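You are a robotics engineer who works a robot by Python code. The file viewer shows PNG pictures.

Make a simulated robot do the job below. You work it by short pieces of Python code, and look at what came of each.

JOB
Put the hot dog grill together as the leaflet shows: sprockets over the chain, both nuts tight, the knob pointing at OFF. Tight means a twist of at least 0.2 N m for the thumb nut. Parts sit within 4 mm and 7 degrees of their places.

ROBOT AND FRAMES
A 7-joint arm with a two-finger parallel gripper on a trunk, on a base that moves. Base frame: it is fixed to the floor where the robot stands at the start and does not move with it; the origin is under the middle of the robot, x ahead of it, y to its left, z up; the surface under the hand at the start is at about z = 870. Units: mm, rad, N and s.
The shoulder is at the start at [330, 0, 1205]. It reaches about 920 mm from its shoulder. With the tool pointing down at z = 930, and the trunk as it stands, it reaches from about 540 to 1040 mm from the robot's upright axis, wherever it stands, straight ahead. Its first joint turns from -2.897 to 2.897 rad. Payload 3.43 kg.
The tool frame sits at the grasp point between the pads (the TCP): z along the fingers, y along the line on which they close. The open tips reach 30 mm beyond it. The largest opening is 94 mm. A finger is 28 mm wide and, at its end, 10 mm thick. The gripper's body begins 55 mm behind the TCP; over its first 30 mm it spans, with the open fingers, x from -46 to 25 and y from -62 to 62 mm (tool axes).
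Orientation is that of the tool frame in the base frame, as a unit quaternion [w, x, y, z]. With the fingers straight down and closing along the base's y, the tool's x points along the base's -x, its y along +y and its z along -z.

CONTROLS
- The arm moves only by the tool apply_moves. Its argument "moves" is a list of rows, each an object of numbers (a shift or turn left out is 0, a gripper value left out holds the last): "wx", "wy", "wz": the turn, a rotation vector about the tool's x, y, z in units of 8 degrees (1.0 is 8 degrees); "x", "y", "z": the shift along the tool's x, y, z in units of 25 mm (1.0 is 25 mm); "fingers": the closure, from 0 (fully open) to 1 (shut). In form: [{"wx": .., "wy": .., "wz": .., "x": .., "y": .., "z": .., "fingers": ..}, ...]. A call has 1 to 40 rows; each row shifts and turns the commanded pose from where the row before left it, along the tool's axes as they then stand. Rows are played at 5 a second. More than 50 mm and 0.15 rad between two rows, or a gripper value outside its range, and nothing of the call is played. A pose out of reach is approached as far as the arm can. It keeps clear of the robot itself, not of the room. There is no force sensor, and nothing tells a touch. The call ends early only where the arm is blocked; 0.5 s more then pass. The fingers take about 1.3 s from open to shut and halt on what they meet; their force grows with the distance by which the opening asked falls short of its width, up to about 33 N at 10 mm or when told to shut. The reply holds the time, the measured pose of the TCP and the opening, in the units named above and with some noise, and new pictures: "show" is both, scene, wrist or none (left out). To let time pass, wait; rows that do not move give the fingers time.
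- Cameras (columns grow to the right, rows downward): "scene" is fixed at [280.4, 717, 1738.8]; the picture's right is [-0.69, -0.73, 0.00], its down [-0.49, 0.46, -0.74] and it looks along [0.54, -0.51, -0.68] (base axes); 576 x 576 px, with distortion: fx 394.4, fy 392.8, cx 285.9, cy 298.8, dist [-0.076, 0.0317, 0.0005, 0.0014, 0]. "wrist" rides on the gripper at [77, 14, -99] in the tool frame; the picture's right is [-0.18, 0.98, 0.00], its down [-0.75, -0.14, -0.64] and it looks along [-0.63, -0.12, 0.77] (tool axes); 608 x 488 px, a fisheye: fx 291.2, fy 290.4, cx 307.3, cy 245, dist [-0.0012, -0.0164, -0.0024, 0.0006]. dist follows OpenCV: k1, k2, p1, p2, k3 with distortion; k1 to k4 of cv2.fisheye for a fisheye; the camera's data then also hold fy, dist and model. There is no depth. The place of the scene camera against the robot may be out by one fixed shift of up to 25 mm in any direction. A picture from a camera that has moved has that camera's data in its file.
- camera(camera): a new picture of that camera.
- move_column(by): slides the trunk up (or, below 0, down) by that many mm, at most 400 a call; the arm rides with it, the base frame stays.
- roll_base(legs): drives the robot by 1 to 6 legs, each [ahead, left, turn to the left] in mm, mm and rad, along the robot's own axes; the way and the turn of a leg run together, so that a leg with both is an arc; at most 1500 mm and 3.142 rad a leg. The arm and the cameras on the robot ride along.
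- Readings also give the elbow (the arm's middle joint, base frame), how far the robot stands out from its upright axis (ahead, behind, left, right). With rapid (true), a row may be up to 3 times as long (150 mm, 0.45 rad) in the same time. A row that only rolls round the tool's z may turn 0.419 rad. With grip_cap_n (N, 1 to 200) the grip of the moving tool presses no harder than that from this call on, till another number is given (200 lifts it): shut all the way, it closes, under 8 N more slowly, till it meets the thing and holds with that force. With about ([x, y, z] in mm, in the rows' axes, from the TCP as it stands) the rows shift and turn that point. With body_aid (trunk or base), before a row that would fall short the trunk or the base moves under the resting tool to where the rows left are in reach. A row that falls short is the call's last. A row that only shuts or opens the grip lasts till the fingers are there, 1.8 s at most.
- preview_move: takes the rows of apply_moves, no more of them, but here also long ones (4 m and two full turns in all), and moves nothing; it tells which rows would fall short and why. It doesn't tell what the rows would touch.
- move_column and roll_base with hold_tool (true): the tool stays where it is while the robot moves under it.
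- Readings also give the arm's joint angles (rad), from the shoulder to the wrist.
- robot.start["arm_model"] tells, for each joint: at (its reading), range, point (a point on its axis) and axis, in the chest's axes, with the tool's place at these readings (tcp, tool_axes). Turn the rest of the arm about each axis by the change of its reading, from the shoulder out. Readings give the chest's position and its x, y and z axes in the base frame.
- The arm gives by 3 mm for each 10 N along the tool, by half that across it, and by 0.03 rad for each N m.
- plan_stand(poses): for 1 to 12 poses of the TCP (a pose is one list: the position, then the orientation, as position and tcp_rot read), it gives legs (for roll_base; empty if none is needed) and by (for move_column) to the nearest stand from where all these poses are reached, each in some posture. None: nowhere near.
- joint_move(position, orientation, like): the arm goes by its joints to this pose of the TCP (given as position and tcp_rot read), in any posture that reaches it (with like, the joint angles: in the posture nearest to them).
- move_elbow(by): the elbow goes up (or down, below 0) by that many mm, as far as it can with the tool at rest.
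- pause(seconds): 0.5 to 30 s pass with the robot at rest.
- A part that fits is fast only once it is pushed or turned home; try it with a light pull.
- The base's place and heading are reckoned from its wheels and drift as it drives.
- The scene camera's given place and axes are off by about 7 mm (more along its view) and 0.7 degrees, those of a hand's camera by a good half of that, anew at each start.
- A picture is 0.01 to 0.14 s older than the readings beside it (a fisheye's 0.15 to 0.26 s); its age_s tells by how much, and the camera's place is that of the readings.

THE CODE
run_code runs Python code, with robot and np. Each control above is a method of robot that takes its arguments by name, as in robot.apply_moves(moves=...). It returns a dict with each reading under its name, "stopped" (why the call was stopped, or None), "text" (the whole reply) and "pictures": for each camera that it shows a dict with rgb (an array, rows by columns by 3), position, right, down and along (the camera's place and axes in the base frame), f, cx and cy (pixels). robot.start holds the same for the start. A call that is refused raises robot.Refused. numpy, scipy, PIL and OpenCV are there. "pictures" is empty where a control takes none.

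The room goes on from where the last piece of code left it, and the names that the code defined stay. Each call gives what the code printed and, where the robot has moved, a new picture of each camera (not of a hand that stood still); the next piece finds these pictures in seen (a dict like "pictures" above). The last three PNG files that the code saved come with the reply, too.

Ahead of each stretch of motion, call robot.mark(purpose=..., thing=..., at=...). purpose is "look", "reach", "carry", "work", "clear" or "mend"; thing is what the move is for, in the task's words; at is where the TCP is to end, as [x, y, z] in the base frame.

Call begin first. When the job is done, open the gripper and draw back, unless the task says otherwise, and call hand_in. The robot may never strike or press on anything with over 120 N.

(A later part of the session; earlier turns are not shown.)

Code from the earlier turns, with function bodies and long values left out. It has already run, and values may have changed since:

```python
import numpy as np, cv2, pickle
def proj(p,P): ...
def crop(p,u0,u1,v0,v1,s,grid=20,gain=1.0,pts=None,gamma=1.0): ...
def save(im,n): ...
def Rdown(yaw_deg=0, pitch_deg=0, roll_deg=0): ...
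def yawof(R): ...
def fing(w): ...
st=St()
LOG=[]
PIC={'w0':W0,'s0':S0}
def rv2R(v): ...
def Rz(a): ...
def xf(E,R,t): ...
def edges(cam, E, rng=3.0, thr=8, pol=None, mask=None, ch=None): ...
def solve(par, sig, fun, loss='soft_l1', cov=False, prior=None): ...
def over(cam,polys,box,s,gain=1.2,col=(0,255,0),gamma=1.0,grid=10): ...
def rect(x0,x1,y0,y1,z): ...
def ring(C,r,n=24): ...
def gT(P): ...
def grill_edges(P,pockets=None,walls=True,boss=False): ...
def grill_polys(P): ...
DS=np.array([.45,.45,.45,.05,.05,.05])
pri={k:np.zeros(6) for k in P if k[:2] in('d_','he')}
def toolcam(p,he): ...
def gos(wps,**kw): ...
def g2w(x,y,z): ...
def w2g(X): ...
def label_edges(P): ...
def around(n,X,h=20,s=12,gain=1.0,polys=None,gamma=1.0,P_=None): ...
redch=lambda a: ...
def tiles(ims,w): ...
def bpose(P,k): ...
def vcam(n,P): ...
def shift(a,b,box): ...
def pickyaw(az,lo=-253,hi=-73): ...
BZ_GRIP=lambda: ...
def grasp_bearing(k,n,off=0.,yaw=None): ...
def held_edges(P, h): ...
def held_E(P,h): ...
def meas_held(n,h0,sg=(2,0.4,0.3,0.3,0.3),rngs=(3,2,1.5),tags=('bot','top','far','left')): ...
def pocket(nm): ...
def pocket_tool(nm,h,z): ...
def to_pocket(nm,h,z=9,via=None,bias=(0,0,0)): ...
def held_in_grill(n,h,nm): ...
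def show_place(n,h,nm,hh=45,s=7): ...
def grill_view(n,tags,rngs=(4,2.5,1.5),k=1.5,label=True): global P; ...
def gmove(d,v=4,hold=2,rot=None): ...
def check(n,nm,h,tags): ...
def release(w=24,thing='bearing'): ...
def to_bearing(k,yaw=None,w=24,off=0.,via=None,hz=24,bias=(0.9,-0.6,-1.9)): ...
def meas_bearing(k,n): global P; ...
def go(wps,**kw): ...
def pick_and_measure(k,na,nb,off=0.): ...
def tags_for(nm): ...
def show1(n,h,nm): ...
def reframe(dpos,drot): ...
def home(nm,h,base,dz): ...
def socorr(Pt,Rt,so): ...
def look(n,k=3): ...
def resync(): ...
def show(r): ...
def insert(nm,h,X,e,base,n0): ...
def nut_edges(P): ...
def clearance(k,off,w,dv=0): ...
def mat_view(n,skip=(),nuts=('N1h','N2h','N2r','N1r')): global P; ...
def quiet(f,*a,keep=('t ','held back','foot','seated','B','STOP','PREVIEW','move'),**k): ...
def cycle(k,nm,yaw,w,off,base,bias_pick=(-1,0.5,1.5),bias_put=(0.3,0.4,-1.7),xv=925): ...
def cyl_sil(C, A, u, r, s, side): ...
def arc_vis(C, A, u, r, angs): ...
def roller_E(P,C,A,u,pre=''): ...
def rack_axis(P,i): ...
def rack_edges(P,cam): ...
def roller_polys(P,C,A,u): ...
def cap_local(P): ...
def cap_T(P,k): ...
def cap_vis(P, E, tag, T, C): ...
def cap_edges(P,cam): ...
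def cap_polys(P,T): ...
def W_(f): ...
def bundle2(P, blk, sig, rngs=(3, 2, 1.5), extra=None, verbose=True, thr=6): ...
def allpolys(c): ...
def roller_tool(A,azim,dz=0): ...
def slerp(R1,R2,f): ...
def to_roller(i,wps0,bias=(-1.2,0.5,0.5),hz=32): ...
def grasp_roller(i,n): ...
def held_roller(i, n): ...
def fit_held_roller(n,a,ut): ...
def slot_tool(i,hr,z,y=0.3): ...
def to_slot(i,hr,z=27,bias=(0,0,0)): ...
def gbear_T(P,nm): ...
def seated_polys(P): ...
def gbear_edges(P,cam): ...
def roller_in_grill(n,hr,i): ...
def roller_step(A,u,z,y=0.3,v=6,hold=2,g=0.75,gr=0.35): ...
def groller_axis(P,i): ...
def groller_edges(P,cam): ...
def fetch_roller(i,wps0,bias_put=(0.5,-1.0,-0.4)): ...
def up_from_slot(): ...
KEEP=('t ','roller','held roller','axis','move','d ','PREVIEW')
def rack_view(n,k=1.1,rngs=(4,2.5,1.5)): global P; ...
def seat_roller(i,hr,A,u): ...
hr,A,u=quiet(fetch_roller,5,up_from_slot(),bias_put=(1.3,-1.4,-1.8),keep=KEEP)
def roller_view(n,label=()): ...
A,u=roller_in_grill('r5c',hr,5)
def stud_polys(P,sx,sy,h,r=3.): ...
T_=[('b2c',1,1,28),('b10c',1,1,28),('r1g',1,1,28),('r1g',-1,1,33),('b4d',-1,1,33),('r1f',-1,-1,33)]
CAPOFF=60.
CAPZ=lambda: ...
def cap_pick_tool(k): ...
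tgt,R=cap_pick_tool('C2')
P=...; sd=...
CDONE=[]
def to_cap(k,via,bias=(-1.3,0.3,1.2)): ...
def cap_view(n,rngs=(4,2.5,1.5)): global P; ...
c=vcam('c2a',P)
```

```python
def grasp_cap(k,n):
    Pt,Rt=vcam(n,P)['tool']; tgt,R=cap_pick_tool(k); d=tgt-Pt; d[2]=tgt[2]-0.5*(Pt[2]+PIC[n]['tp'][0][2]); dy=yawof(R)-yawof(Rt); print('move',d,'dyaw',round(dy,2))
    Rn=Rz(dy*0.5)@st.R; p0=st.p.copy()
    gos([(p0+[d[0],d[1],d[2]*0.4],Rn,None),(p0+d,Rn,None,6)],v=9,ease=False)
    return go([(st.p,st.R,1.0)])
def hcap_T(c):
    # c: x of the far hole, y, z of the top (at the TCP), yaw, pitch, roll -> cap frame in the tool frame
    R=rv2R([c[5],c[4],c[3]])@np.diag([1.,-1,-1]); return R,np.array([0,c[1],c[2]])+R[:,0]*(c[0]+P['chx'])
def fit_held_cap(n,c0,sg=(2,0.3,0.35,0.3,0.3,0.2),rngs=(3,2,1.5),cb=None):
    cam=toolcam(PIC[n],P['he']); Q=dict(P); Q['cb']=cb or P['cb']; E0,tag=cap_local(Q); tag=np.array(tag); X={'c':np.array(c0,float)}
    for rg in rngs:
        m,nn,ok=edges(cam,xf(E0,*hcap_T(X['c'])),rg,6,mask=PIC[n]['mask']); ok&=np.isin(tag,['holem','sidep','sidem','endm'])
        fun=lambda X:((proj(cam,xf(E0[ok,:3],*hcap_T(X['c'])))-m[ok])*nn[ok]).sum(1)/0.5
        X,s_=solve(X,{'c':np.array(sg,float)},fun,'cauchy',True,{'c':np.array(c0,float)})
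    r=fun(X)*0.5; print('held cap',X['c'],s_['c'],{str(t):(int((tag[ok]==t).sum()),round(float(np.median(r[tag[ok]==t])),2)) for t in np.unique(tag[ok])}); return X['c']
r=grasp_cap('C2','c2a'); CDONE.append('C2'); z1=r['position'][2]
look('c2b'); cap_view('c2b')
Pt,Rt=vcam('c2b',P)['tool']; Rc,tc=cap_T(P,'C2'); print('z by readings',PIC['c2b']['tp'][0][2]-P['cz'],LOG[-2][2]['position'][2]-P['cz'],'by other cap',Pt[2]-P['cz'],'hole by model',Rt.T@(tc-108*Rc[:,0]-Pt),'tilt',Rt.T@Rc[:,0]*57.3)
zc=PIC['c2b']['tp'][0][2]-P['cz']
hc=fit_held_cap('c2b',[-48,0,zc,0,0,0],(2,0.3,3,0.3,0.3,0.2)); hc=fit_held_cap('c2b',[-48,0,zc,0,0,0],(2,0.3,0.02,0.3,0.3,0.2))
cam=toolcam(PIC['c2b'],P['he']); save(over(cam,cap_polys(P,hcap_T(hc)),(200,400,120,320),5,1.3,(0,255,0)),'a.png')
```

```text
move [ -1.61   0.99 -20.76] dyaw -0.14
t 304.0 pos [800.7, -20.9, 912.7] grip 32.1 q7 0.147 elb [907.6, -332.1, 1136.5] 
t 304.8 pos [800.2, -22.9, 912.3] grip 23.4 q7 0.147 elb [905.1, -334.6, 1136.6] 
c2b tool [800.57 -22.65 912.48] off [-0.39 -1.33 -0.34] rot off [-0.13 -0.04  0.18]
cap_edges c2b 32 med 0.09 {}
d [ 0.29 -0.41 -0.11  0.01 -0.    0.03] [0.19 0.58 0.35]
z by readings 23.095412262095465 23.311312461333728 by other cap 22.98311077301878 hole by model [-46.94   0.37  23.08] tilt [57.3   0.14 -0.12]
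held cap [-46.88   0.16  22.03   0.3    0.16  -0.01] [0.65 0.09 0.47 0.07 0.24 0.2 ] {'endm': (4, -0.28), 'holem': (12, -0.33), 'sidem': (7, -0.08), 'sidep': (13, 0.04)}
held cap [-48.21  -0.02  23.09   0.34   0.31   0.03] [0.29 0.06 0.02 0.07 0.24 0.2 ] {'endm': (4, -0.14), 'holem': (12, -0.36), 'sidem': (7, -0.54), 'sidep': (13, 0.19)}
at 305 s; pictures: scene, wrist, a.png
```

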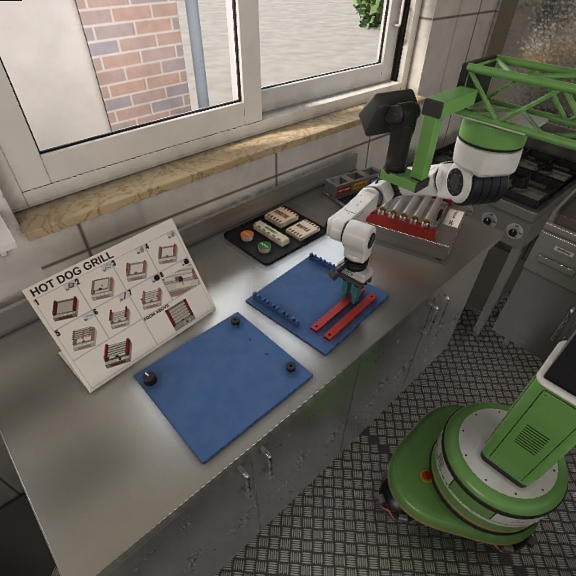

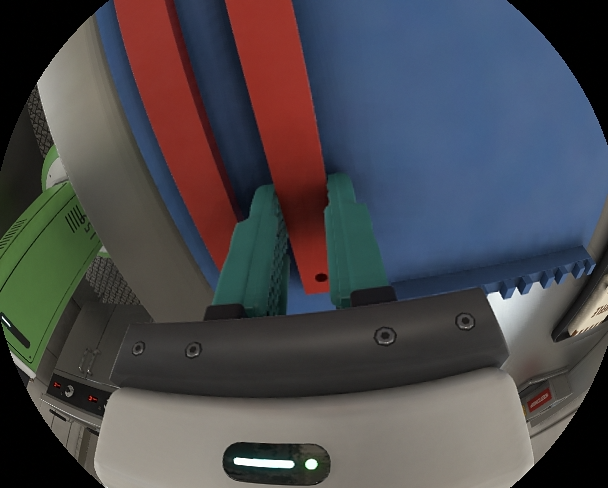

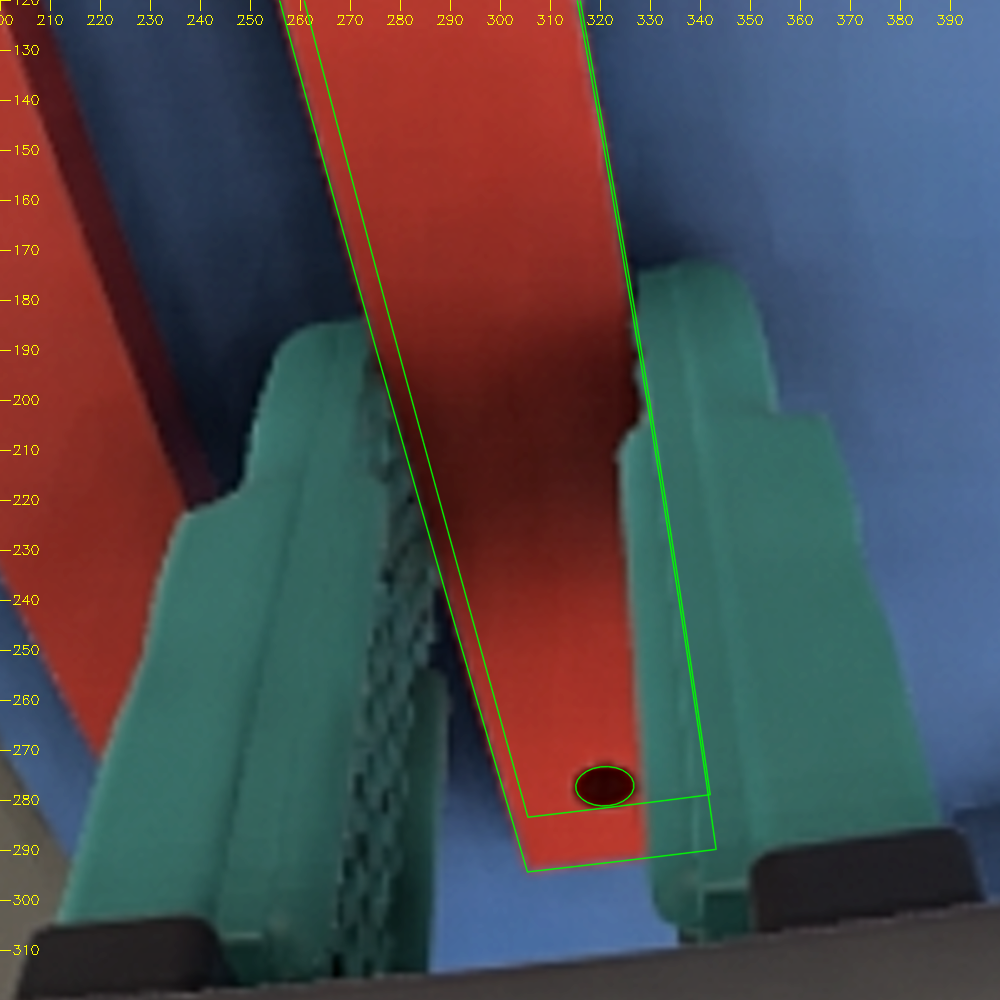

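```python
hc=fit_held_cap('c2b',[-48,0,23.0,0.2,0.12,0],(2,0.2,0.02,0.2,0.02,0.1)); HC0=hc.copy()
def cap_tool(side,hc,zb):
    Rh,th=hcap_T(hc); Rt=Rz(P['g'][3])@Rh.T; return g2w(0,side*P['hy'],zb+P['ct'])-Rt@th,Rt
def cap_in_grill(n,hc,side):
    Pt,Rt=vcam(n,P)['tool']; Rh,th=hcap_T(hc); f=lambda x:w2g(Rt@(Rh@[x,0,-P['ct']]+th)+Pt)
    F=f(-108)-[-108,side*P['hy'],0]; B=f(108)-[108,side*P['hy'],0]; print('front hole',F,'back hole',B); return F,B
def to_wall(side,hc,zb,via,bias):
    tgt,R=cap_tool(side,hc,zb); robot.mark(purpose='carry',thing='cap strip',at=cap_tool(side,hc,13)[0].round().tolist()); tgt=tgt-np.array(bias)
    return gos([(st.p+[0,0,14],st.R,None,14),(st.p+[18,-6,50],st.R,None,28)]+[(X,slerp(st.R,R,f),None) for X,f in via]+[(tgt+[6,22,34],R,None),(tgt+[0,0,12],R,None,20),(tgt,R,None,9)],hold=2)
to_wall(1,hc,40,[([895,-140,1050],0.4),([890,-270,1095],0.85)],(0.6,-1.0,-1.0))
look('c2c'); hc=fit_held_cap('c2c',HC0,(0.3,0.1,0.1,0.1,0.5,0.1))
c=vcam('c2c',P); Pt,Rt=c['tool']; Rh,th=hcap_T(hc)
save(over(c,grill_polys(P)[5:8]+grill_polys(P)[13:]+cap_polys(P,(Rt@Rh,Rt@th+Pt))+[xf(rect(P['lx0'],P['lx1'],P['ly0'],P['ly1'],P['lz']),*gT(P))],(160,608,0,330),3.2,1.1,(0,255,0)),'a.png')
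F,B=cap_in_grill('c2c',hc,1)
```

```text
held cap [-47.91   0.    23.     0.31   0.12   0.01] [0.15 0.06 0.02 0.06 0.02 0.1 ] {'endm': (4, -0.2), 'holem': (12, -0.35), 'sidem': (7, -0.55), 'sidep': (13, 0.17)}
t 309.1 pos [823.0, -400.3, 1058.2] grip 23.4 q7 0.082 elb [528.4, -553.6, 1248.3] 
c2c tool [ 820.7  -400.16 1058.12] off [-0.71 -1.89 -0.02] rot off [0.22 0.17 0.1 ]
held cap [-48.02   0.05  22.95   0.39   0.12   0.02] [0.23 0.05 0.09 0.06 0.23 0.1 ] {'endm': (4, 0.13), 'holem': (12, -0.15), 'sidem': (7, -0.49), 'sidep': (12, 0.16)}
front hole [-1.68 -0.37 41.11] back hole [-1.68 -0.31 40.72]
at 309 s; pictures: scene, wrist, a.png
```

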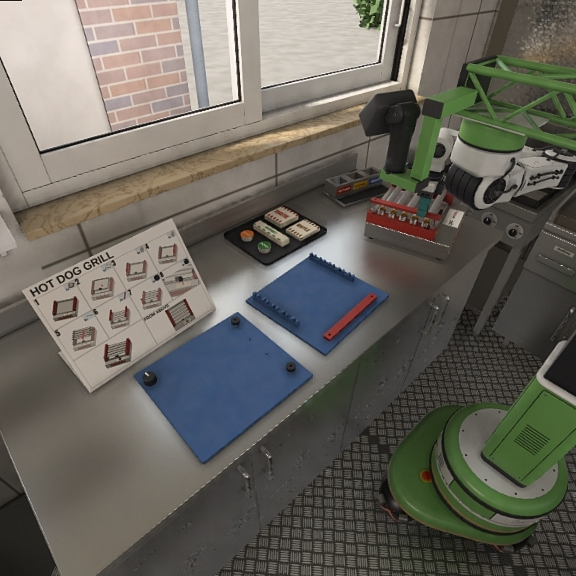

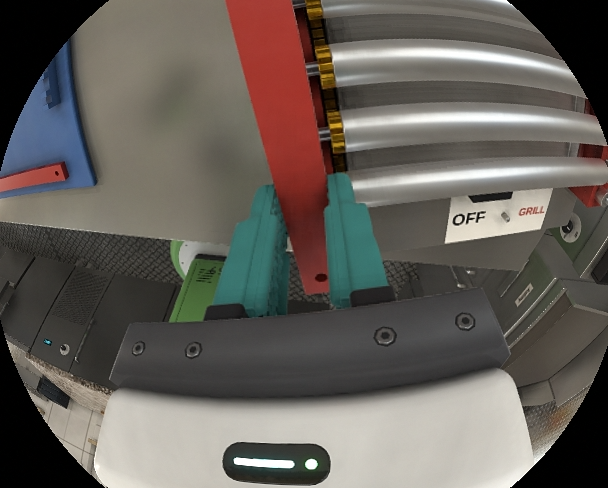

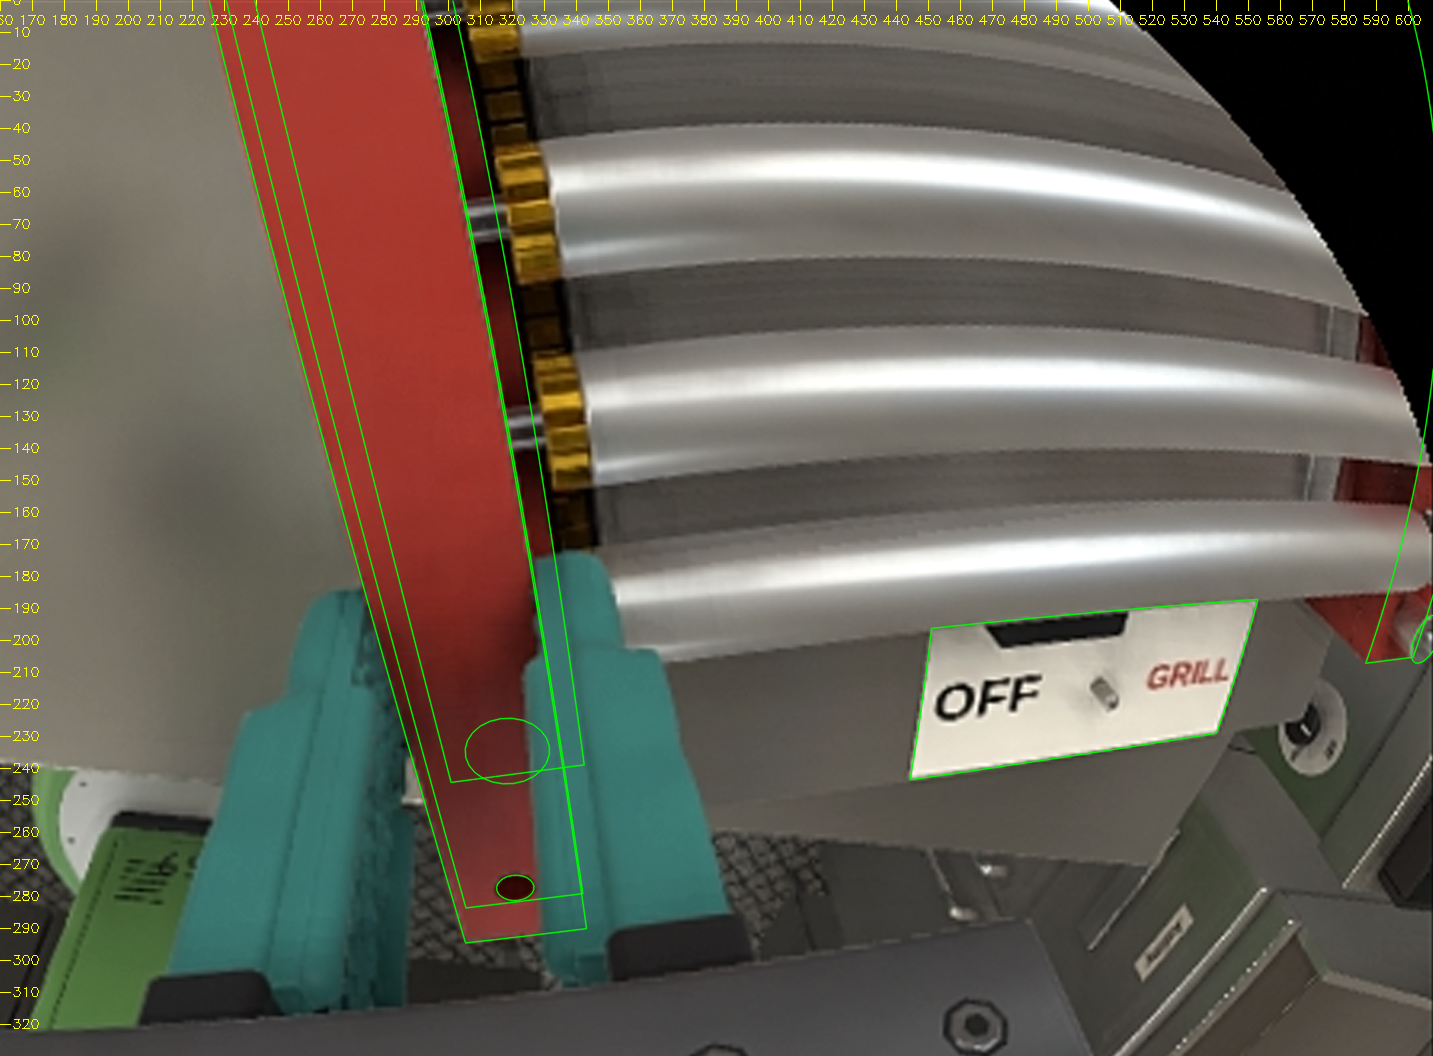

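```python
print(DS, pri['d_c2c'],P['d_c2c'],P['d_r5e'],P['d_r4e'],P['d_r3e'],P['d_r2e'],PIC['c2c']['off'])
save(crop(PIC['c2c'],0,608,0,488,2,50,1.1),'a.png')
```

```text
[0.45 0.45 0.45 0.05 0.05 0.05] [0. 0. 0. 0. 0. 0.] [0. 0. 0. 0. 0. 0.] [ 0.7  -0.55  0.3   0.    0.    0.  ] [ 0.75 -0.48 -0.    0.   -0.02  0.  ] [ 0.68 -0.74  0.77 -0.02 -0.01  0.01] [ 0.18 -0.49  0.21 -0.   -0.02 -0.01] [-0.71 -1.89 -0.02]
at 309 s; pictures: a.png
```

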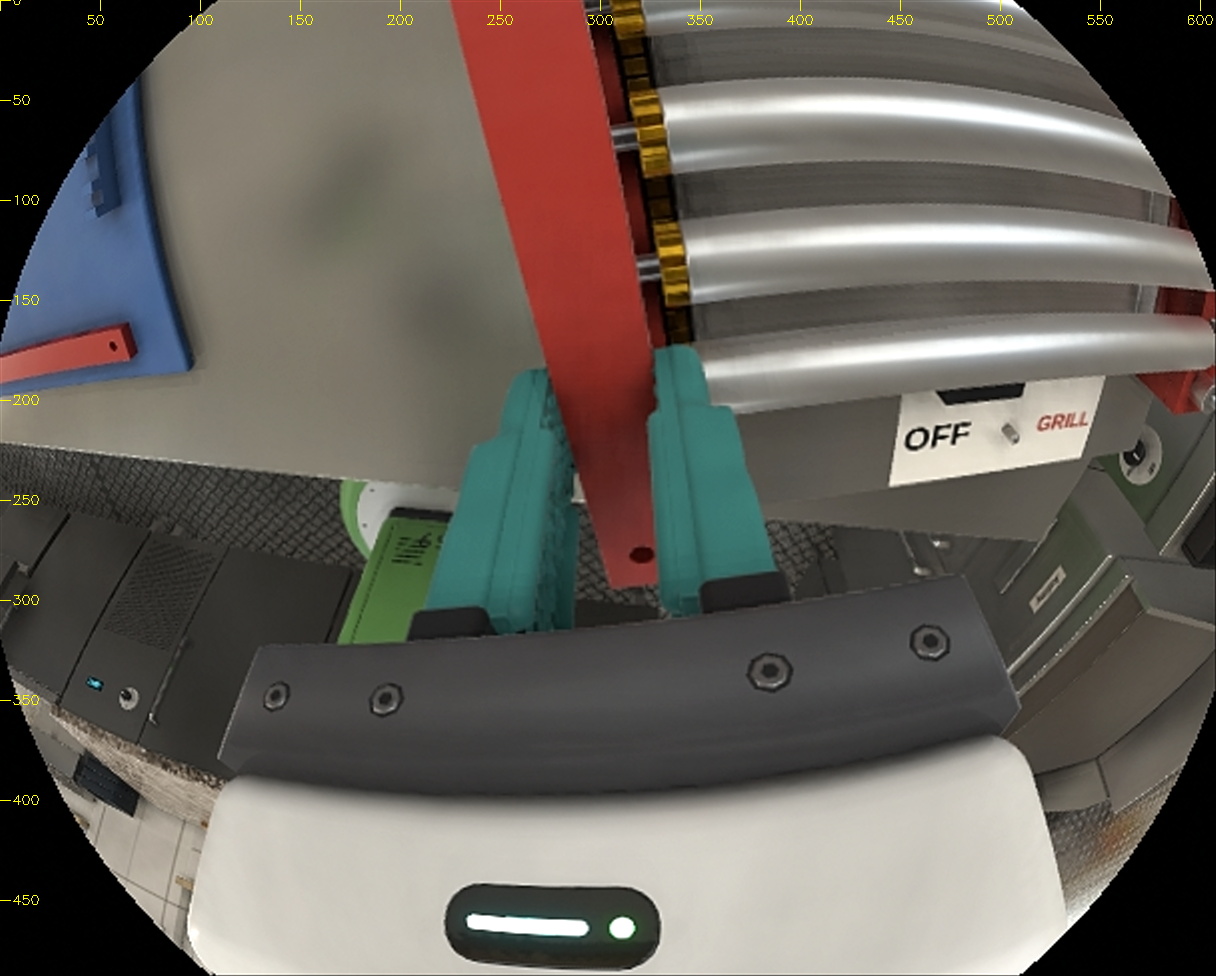

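```python
def wall_view(n,side=1,verbose=True,d0=(0.6,-0.5,0.3)):
    global P
    pri['d_'+n]=np.r_[d0,0,0,0.]; P['d_'+n]=pri['d_'+n].copy()
    blk=[(W_(label_edges),n,['ll','lf','lr'],0.5,None),(groller_edges,n,(lambda t:t[1:] in('body','spr') and t[0] in '123'),0.7,None)]
    P,sd=bundle2(P,blk,{'d_'+n:DS*np.array([1.6,1.6,1.6,2,2,2])},(3,2,1.5),verbose=verbose)
    print('d',P['d_'+n],sd['d_'+n])
wall_view('c2c')
F,B=cap_in_grill('c2c',hc,1)
c=vcam('c2c',P)
pol=[xf(rect(P['lx0'],P['lx1'],P['ly0'],P['ly1'],P['lz']),*gT(P))]
for i in (1,2,3): pol+=roller_polys(P,c['position'],*groller_axis(P,i))
pol+=stud_polys(P,-1,1,33.7)+stud_polys(P,-1,-1,33.7)
Pt,Rt=c['tool']; Rh,th=hcap_T(hc); pol+=cap_polys(P,(Rt@Rh,Rt@th+Pt))
save(over(c,pol,(230,608,20,310),3.5,1.1),'a.png')
save(over(c,pol,(280,360,220,310),12,1.5),'b.png')
```

```text
<lambda> c2c 36 med 0.07 {}
groller_edges c2c 103 med 0.24 {}
d [-0.48  0.01  0.23  0.03  0.1   0.17] [0.14 0.12 0.3  0.06 0.08 0.04]
front hole [-2.18 -0.34 41.41] back hole [-2.18  0.37 40.7 ]
at 309 s; pictures: a.png, b.png
```

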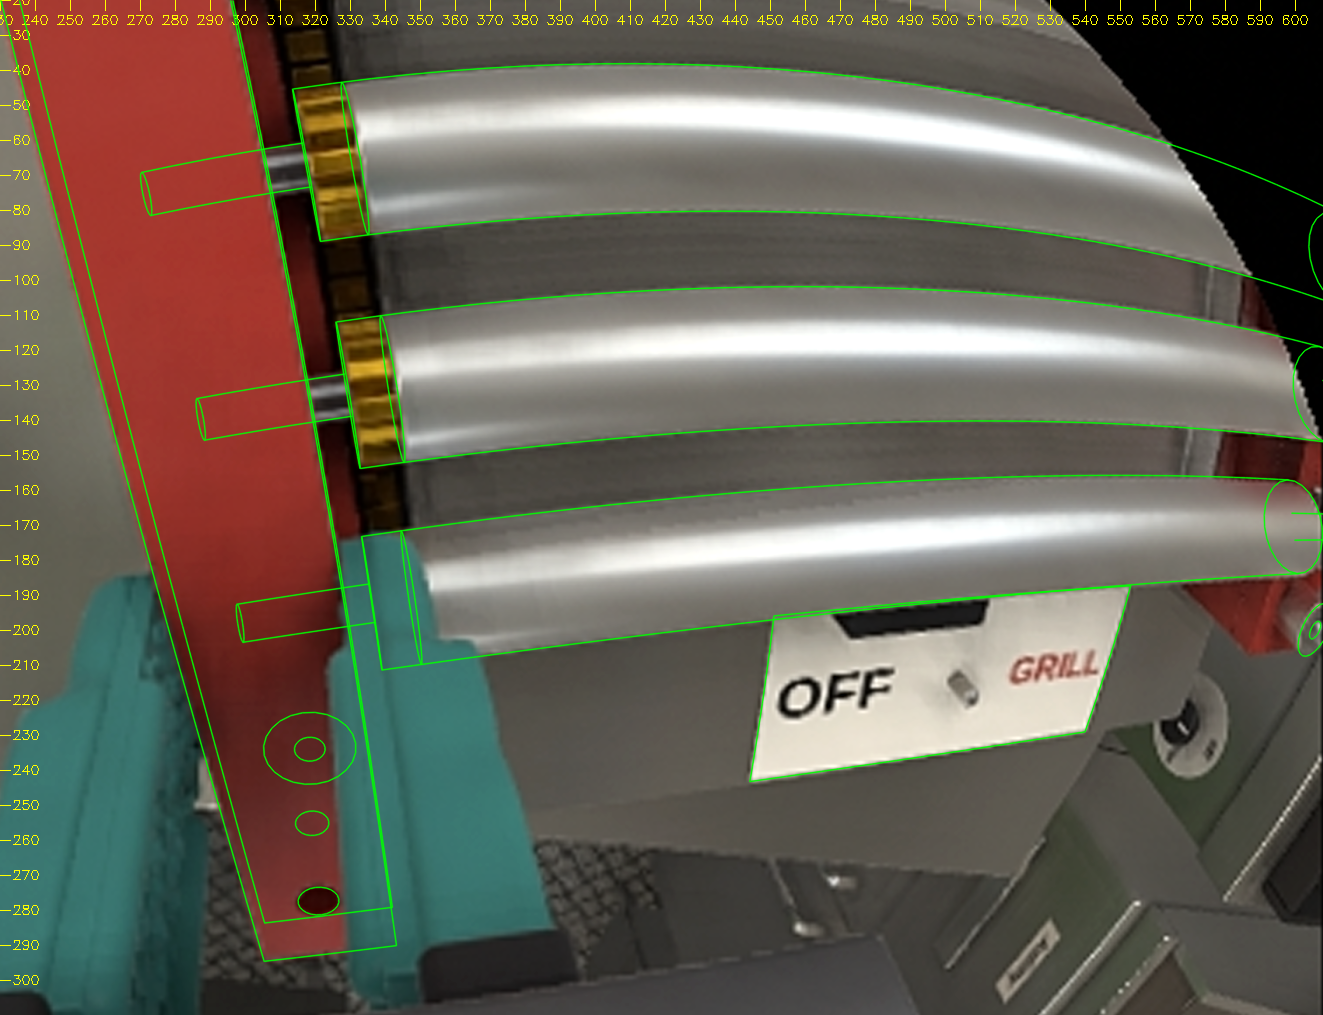

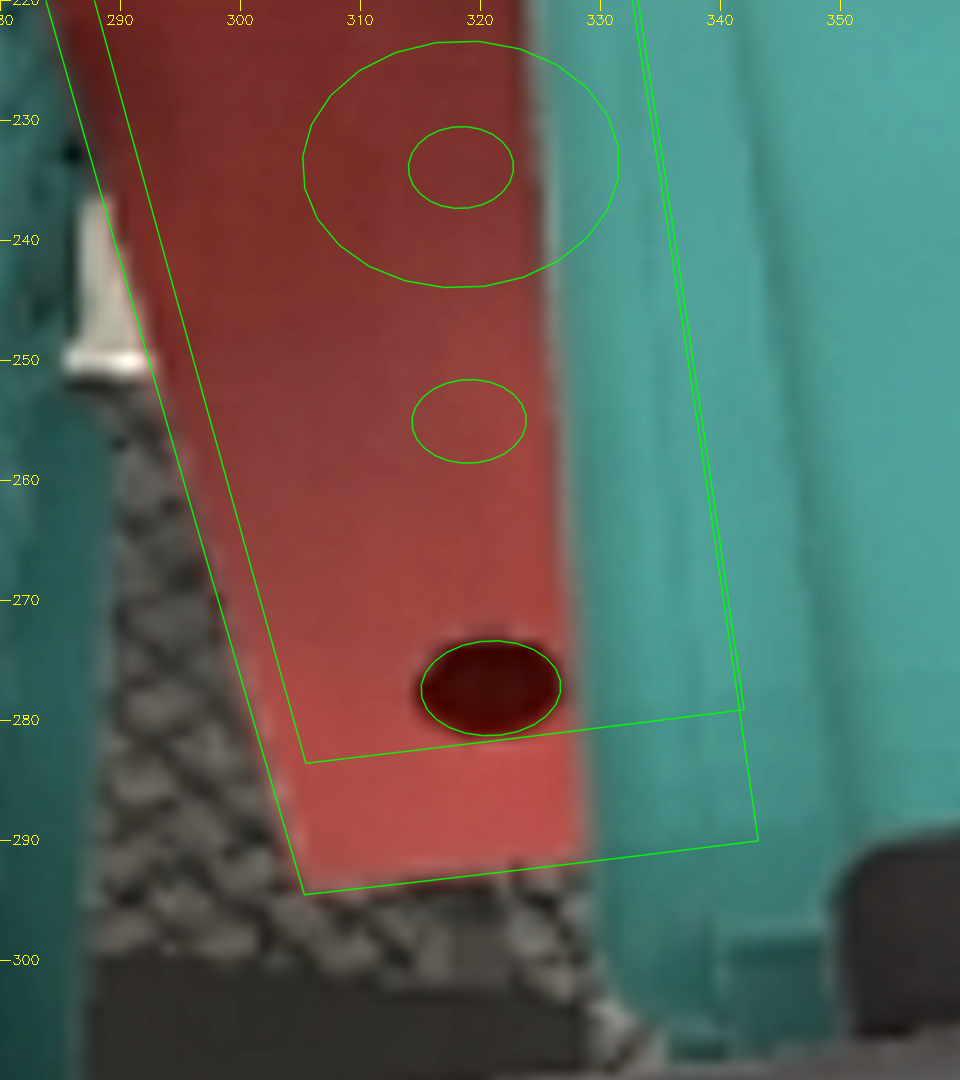

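```python
gmove([1.85,0.25,-5.2],v=4,hold=2)
look('c2d'); wall_view('c2d',d0=(0,-0.2,0.3)); F,B=cap_in_grill('c2d',hc,1)
```

```text
t 310.0 pos [823.7, -398.8, 1053.3] grip 23.4 q7 0.087 elb [535.3, -550.9, 1245.3] 
c2d tool [ 822.23 -398.38 1053.52] off [-0.87 -0.89  0.57] rot off [0.27 0.24 0.07]
<lambda> c2d 36 med 0.08 {}
groller_edges c2d 101 med 0.22 {}
d [-0.24  0.14 -0.06  0.03  0.07  0.21] [0.13 0.12 0.29 0.06 0.08 0.04]
front hole [ 0.06  0.99 36.54] back hole [ 0.05  1.75 35.74]
at 310 s; pictures: scene, wrist
```

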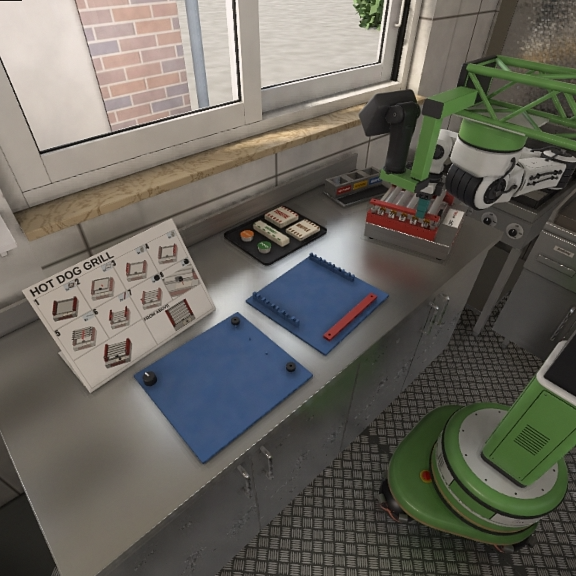

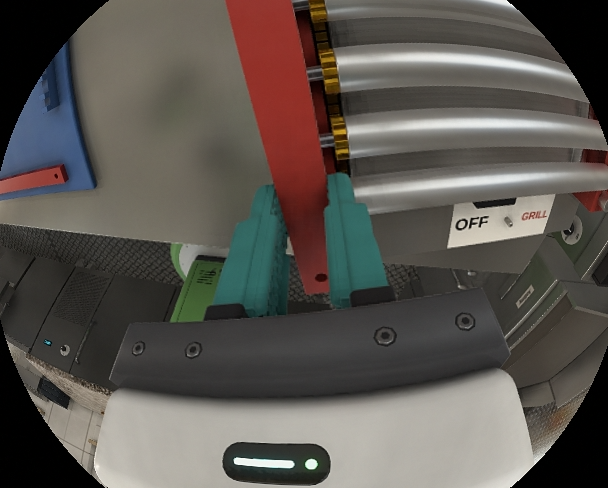

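```python
c=vcam('c2d',P)
pol=[np.array([g2w(-95,P['hy']-P['ww'],0),g2w(95,P['hy']-P['ww'],0)])]
Pt,Rt=c['tool']; Rh,th=hcap_T(hc); pol+=cap_polys(P,(Rt@Rh,Rt@th+Pt))
save(np.hstack([over(c,pol,(290,360,10,180),6,2.0,gamma=0.7),over(c,[],(290,360,10,180),6,2.0,gamma=0.7)]),'a.png')
E,tag=grill_edges(P); m,nn,ok=edges(c,E,2.0,4,mask=PIC['c2d']['mask'],ch=redch)
s=(tag=='wLi'); print(np.c_[E[s,:3][:,0],((proj(c,E[s,:3])-m[s])*nn[s]).sum(1),ok[s],m[s],nn[s]].round(2))
```

```text
[[793.26  -0.53   0.   341.41 211.73   0.99  -0.13]
 [807.23  -0.71   0.   339.14 193.49   0.99  -0.14]
 [821.21  -1.2    0.   336.87 173.72   0.99  -0.14]
 [835.18   0.5    1.   332.07 152.8    0.99  -0.15]
 [849.15   0.48   1.   328.63 130.29   0.99  -0.16]
 [863.12   0.16   1.   325.12 106.54   0.99  -0.16]
 [877.09   1.05   1.   320.05  82.12   0.98  -0.17]
 [891.06   1.1    1.   315.47  57.07   0.98  -0.18]
 [905.03   0.69   1.   311.09  31.91   0.98  -0.19]
 [919.     3.     0.   303.83   7.79   0.98  -0.21]
 [932.97   3.25   0.   298.49 -15.71   0.98  -0.22]
 [946.94   3.25   0.   293.38 -37.79   0.97  -0.23]
 [960.92   3.25   0.   288.35 -58.05   0.97  -0.25]
 [974.89   3.25   0.   283.49 -76.27   0.96  -0.27]]
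at 310 s; pictures: a.png
```

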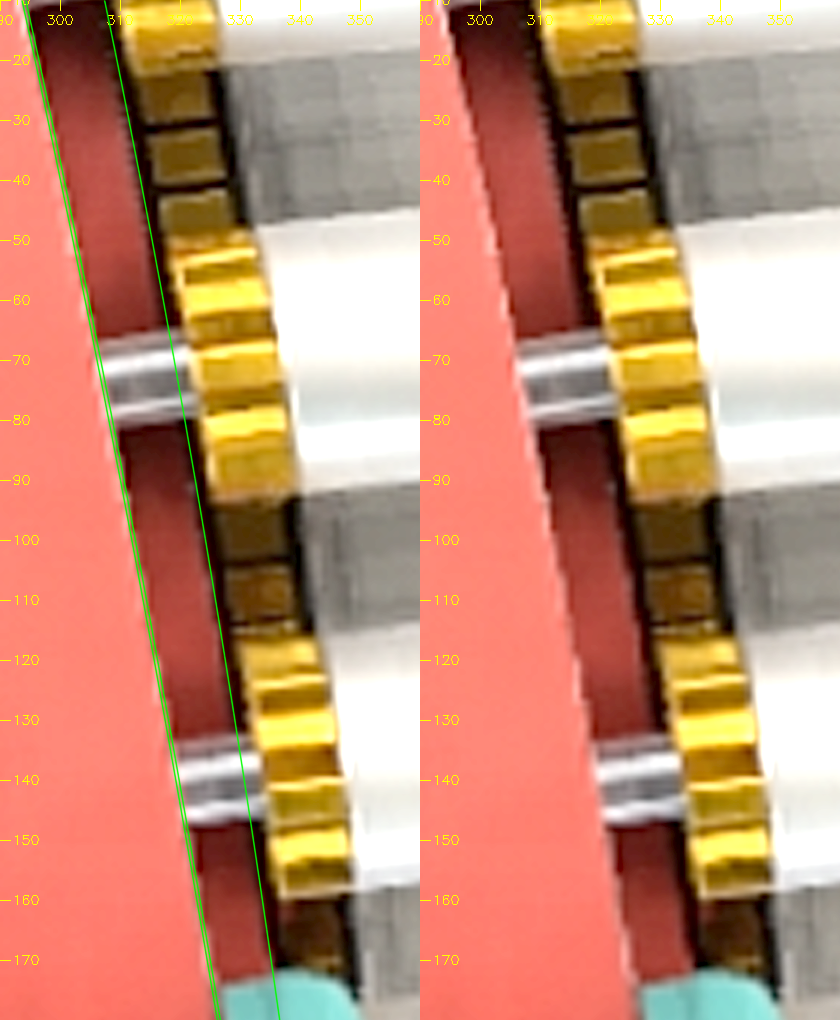

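```python
gmove([0,-0.8,-1.6],v=2,hold=2,rot=[0,0,-0.1])
look('c2e'); wall_view('c2e',d0=(0,-0.2,0.3)); F,B=cap_in_grill('c2e',hc,1)
```

```text
t 310.7 pos [824.4, -398.8, 1051.1] grip 23.4 q7 0.086 elb [535.3, -550.9, 1245.3] 
c2e tool [ 822.93 -399.52 1051.83] off [-0.4  -1.27  0.49] rot off [0.27 0.25 0.16]
<lambda> c2e 36 med 0.09 {}
groller_edges c2e 100 med 0.23 {}
d [-0.05  0.37  0.75 -0.02  0.08  0.22] [0.13 0.12 0.29 0.06 0.08 0.04]
front hole [ 0.63 -0.16 35.68] back hole [ 0.62  0.6  34.78]
at 311 s; pictures: scene, wrist
```

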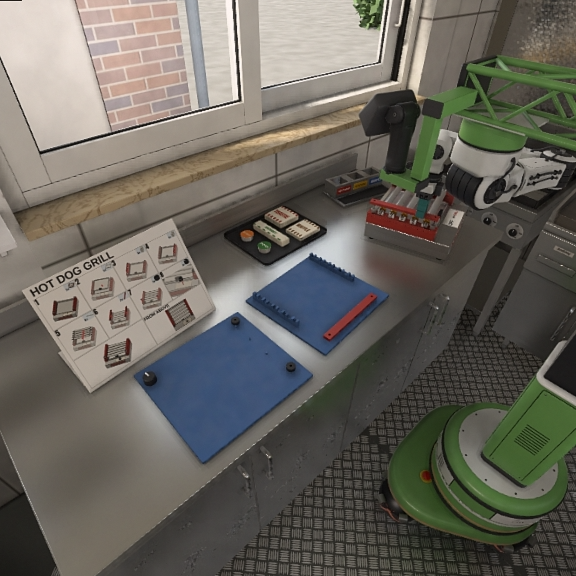

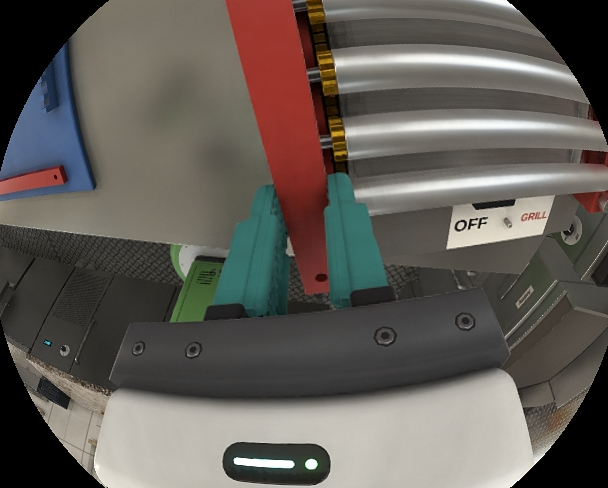

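```python
gmove([-0.45,0.15,-4.0],v=2,hold=2)
look('c2f'); wall_view('c2f',d0=(0,-0.2,0.3)); hc2=fit_held_cap('c2f',hc,(2,0.3,0.35,0.3,0.5,0.1)); hc1=fit_held_cap('c2e',hc,(2,0.3,0.35,0.3,0.5,0.1)); F,B=cap_in_grill('c2f',hc,1)
save(np.hstack([crop(PIC[n],290,350,230,310,9,10,1.6) for n in('c2e','c2f')]),'a.png')
```

```text
t 311.8 pos [824.0, -398.2, 1047.0] grip 23.4 q7 0.082 elb [530.8, -550.5, 1243.9] 
c2f tool [ 822.51 -398.97 1047.96] off [-0.35 -0.73  0.62] rot off [0.21 0.18 0.18]
<lambda> c2f 36 med 0.08 {}
groller_edges c2f 98 med 0.26 {}
d [ 0.14 -0.51  0.19  0.03  0.07  0.2 ] [0.13 0.11 0.29 0.06 0.07 0.04]
held cap [-47.97   0.1   22.63   0.44   0.41   0.03] [0.52 0.08 0.29 0.08 0.31 0.1 ] {'endm': (4, -0.06), 'holem': (12, -0.23), 'sidem': (7, -0.21), 'sidep': (12, 0.11)}
held cap [-47.99   0.1   22.67   0.42   0.39   0.03] [0.52 0.08 0.29 0.08 0.32 0.1 ] {'endm': (4, 0.09), 'holem': (12, -0.17), 'sidem': (7, -0.3), 'sidep': (12, 0.11)}
front hole [ 0.35 -0.43 31.2 ] back hole [ 0.35  0.32 30.54]
at 312 s; pictures: scene, wrist, a.png
```

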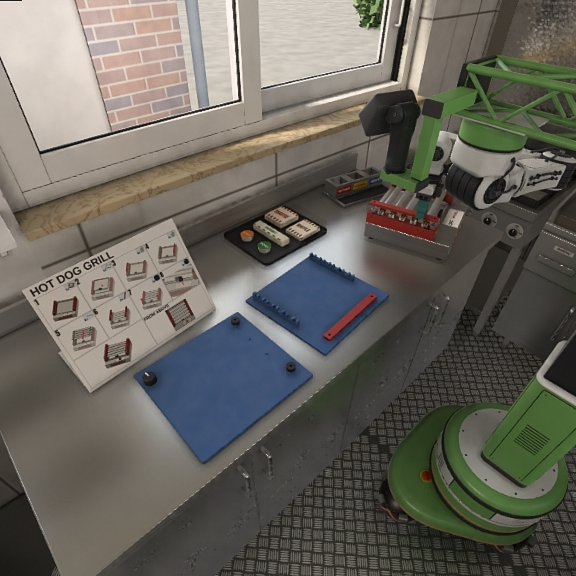

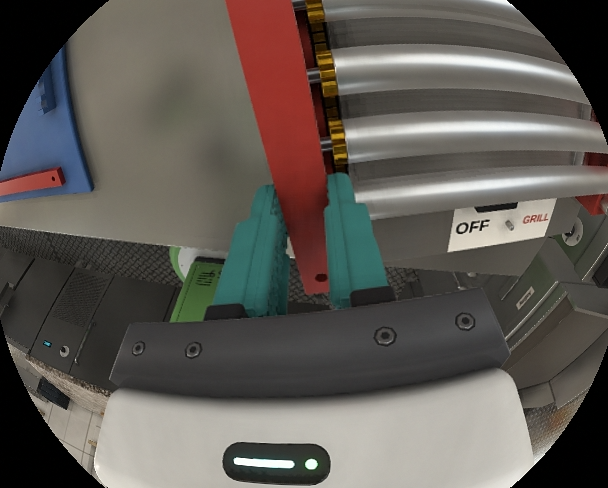

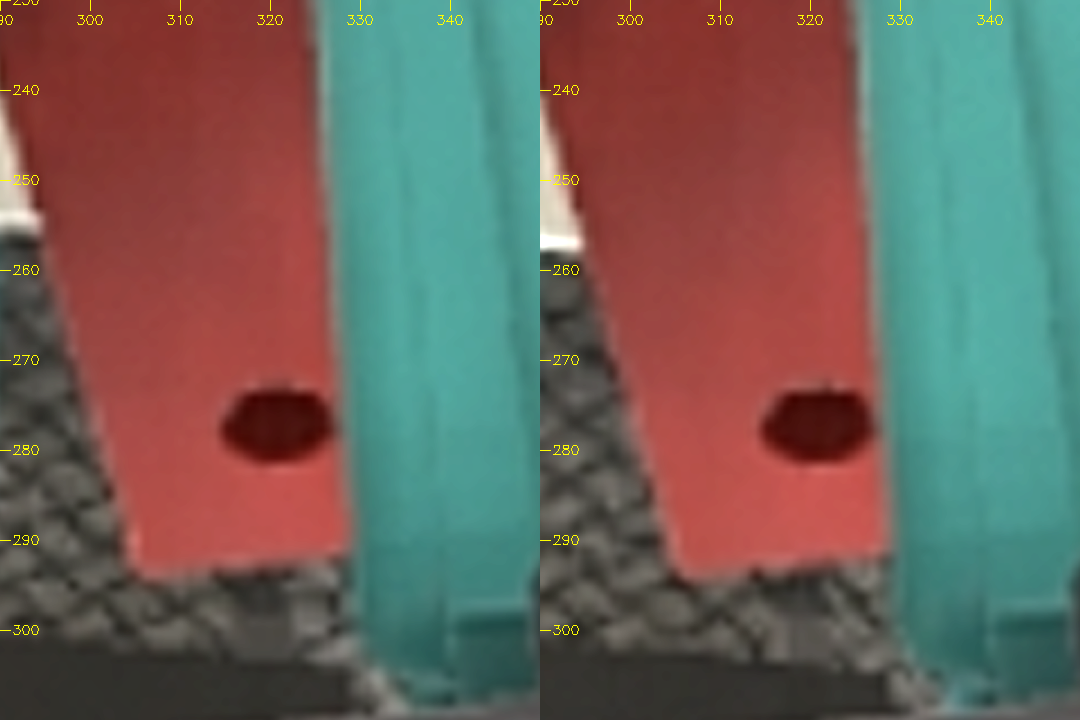

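```python
gmove([-0.2,0.15,-6.5],v=2.5,hold=2)
look('c2g'); wall_view('c2g',d0=(0,-0.2,0.3)); hc2=fit_held_cap('c2g',hc,(2,0.3,0.35,0.3,0.5,0.1)); F,B=cap_in_grill('c2g',hc,1)
save(np.hstack([crop(PIC[n],290,350,230,310,9,10,1.6) for n in('c2f','c2g')]),'a.png')
```

```text
t 312.9 pos [824.5, -399.4, 1040.3] grip 23.4 q7 0.079 elb [530.0, -549.9, 1240.2] 
c2g tool [ 822.74 -399.79 1040.55] off [ 0.12 -1.63 -0.3 ] rot off [0.27 0.26 0.15]
<lambda> c2g 35 med 0.09 {}
groller_edges c2g 95 med 0.24 {}
d [-0.79  0.54  0.33  0.03  0.07  0.22] [0.12 0.11 0.27 0.06 0.07 0.04]
held cap [-47.69   0.12  22.71   0.38   0.29   0.03] [0.53 0.09 0.29 0.08 0.31 0.1 ] {'endm': (4, 0.2), 'holem': (11, 0.12), 'sidem': (7, -0.15), 'sidep': (12, 0.07)}
front hole [-0.29  0.05 23.97] back hole [-0.29  0.76 23.08]
at 313 s; pictures: scene, wrist, a.png
```

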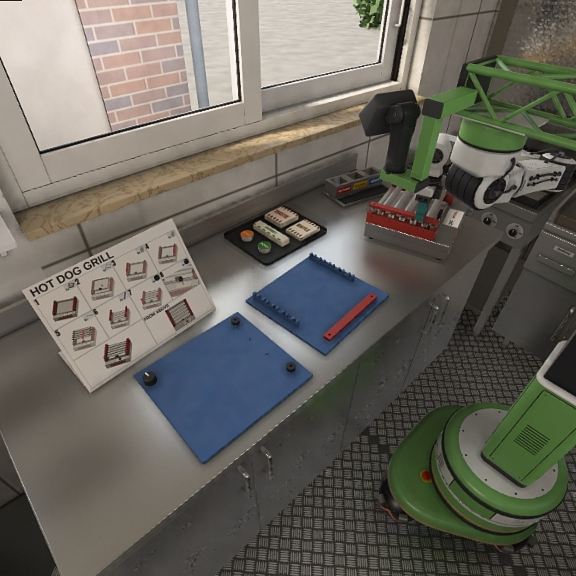

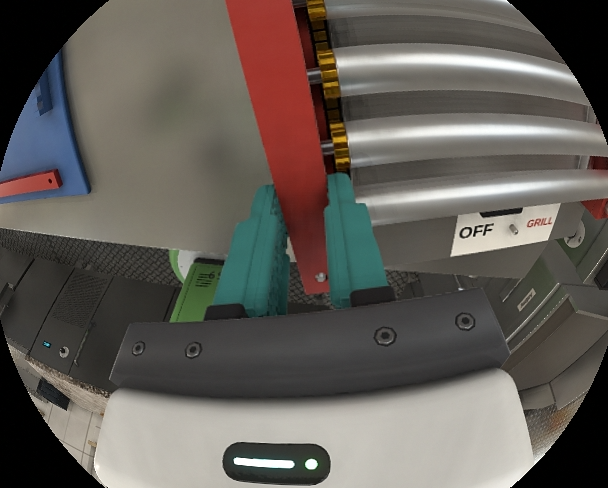

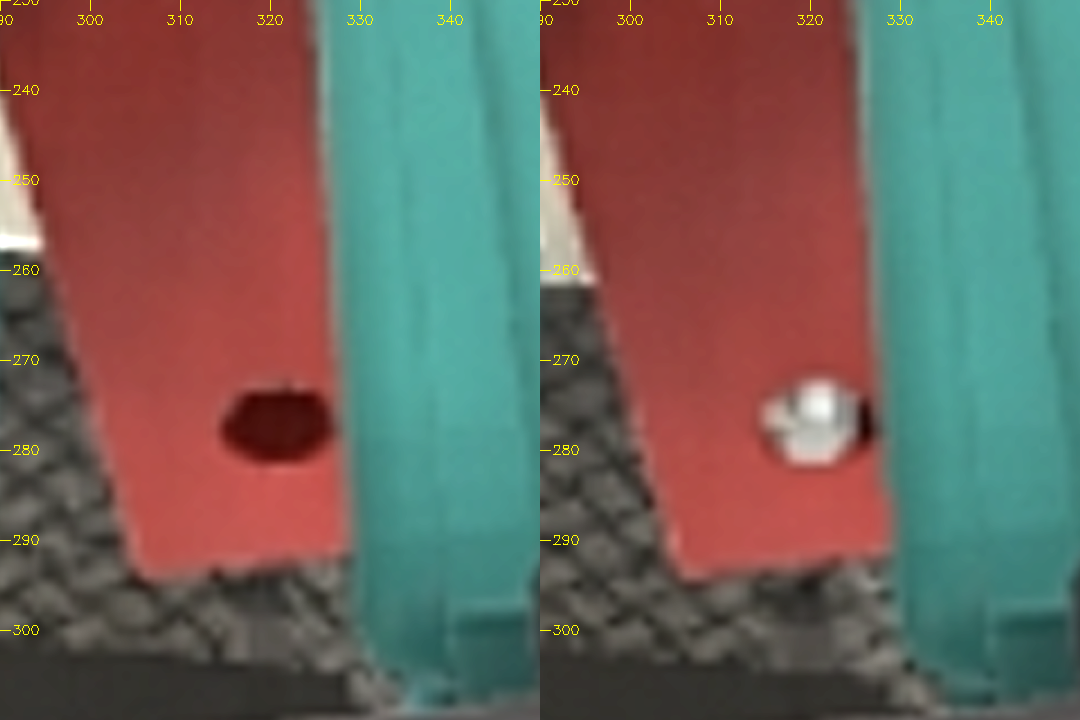

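```python
gmove([0.1,0.2,-9.0],v=3.5,hold=2)
look('c2h'); wall_view('c2h',d0=(0,-0.2,0.3)); hc2=fit_held_cap('c2h',hc,(0.1,0.3,0.35,0.3,0.5,0.1)); F,B=cap_in_grill('c2h',hc,1)
save(np.hstack([crop(PIC[n],250,400,130,310,4.5,10,1.4) for n in('c2g','c2h')]),'a.png')
```

```text
t 314.0 pos [822.9, -398.0, 1032.9] grip 23.4 q7 0.079 elb [531.6, -548.3, 1233.8] 
c2h tool [ 821.95 -398.75 1032.73] off [-0.72 -0.82  0.88] rot off [0.18 0.14 0.11]
<lambda> c2h 34 med 0.08 {}
groller_edges c2h 92 med 0.21 {}
d [-0.04 -0.09 -0.04  0.08  0.06  0.17] [0.12 0.1  0.26 0.06 0.07 0.04]
held cap [-48.01   0.13  22.76   0.39   0.48   0.03] [0.1  0.08 0.21 0.07 0.22 0.1 ] {'endm': (4, 0.24), 'holem': (7, -0.14), 'sidem': (7, -0.18), 'sidep': (12, 0.12)}
front hole [-0.15  0.49 15.69] back hole [-0.15  0.85 15.23]
at 314 s; pictures: scene, wrist, a.png
```

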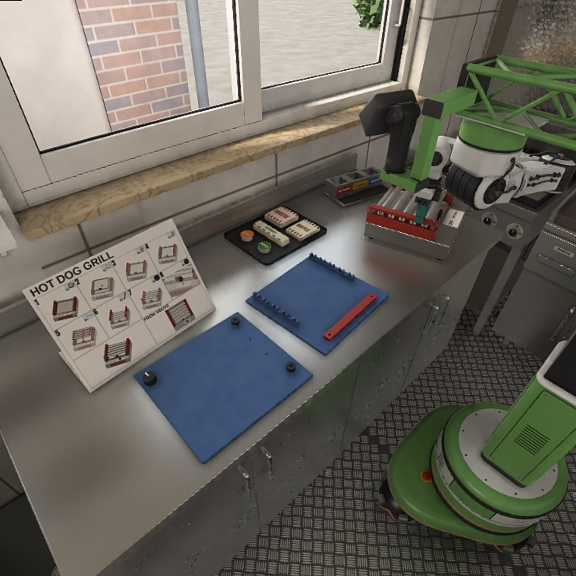

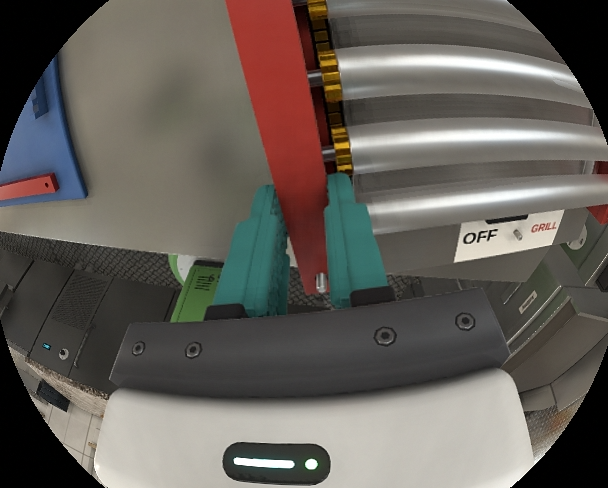

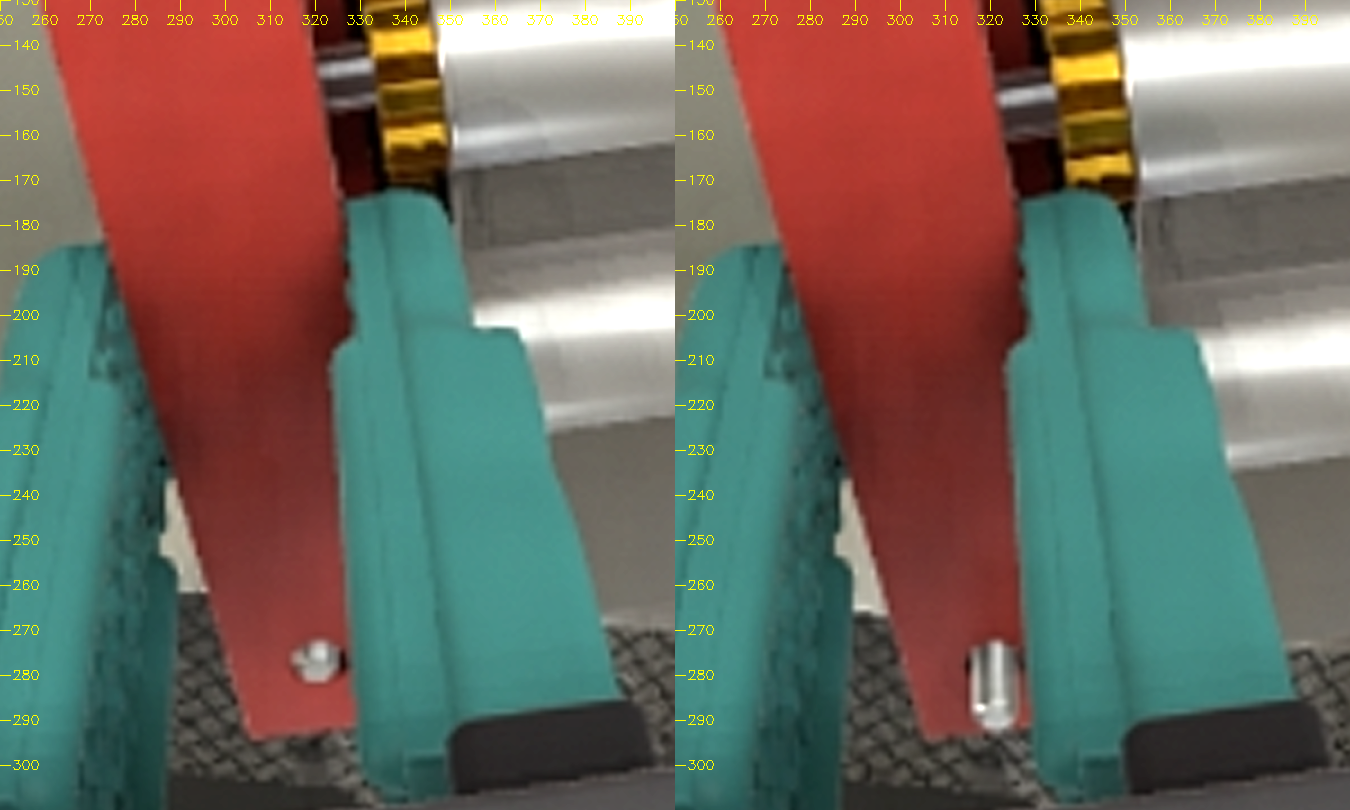

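```python
gmove([0,0,-1.7],v=3,hold=0)
release(28.5,'cap strip')
look('c2i'); wall_view('c2i',d0=(0,-0.2,0.3))
c=vcam('c2i',P); R_,t_=gT(P)
pol=cap_polys(P,(R_,g2w(0,P['hy'],12.3+P['ct'])))+stud_polys(P,-1,1,33.7)
save(over(c,pol,(220,400,0,310),3.5,1.3),'a.png')
```

```text
t 314.5 pos [822.7, -398.1, 1030.4] grip 23.4 q7 0.08 elb [529.6, -546.6, 1233.4] 
t 315.3 pos [822.8, -398.0, 1030.1] grip 28.2 q7 0.08 elb [528.0, -551.9, 1235.1] 
c2i tool [ 821.52 -398.71 1030.24] off [-1.14 -0.77  0.09] rot off [ 0.17  0.07 -0.11]
<lambda> c2i 34 med 0.10 {}
groller_edges c2i 88 med 0.32 {}
d [-0.32  0.52  0.56  0.09  0.07  0.16] [0.12 0.1  0.26 0.06 0.07 0.04]
at 315 s; pictures: scene, wrist, a.png
```

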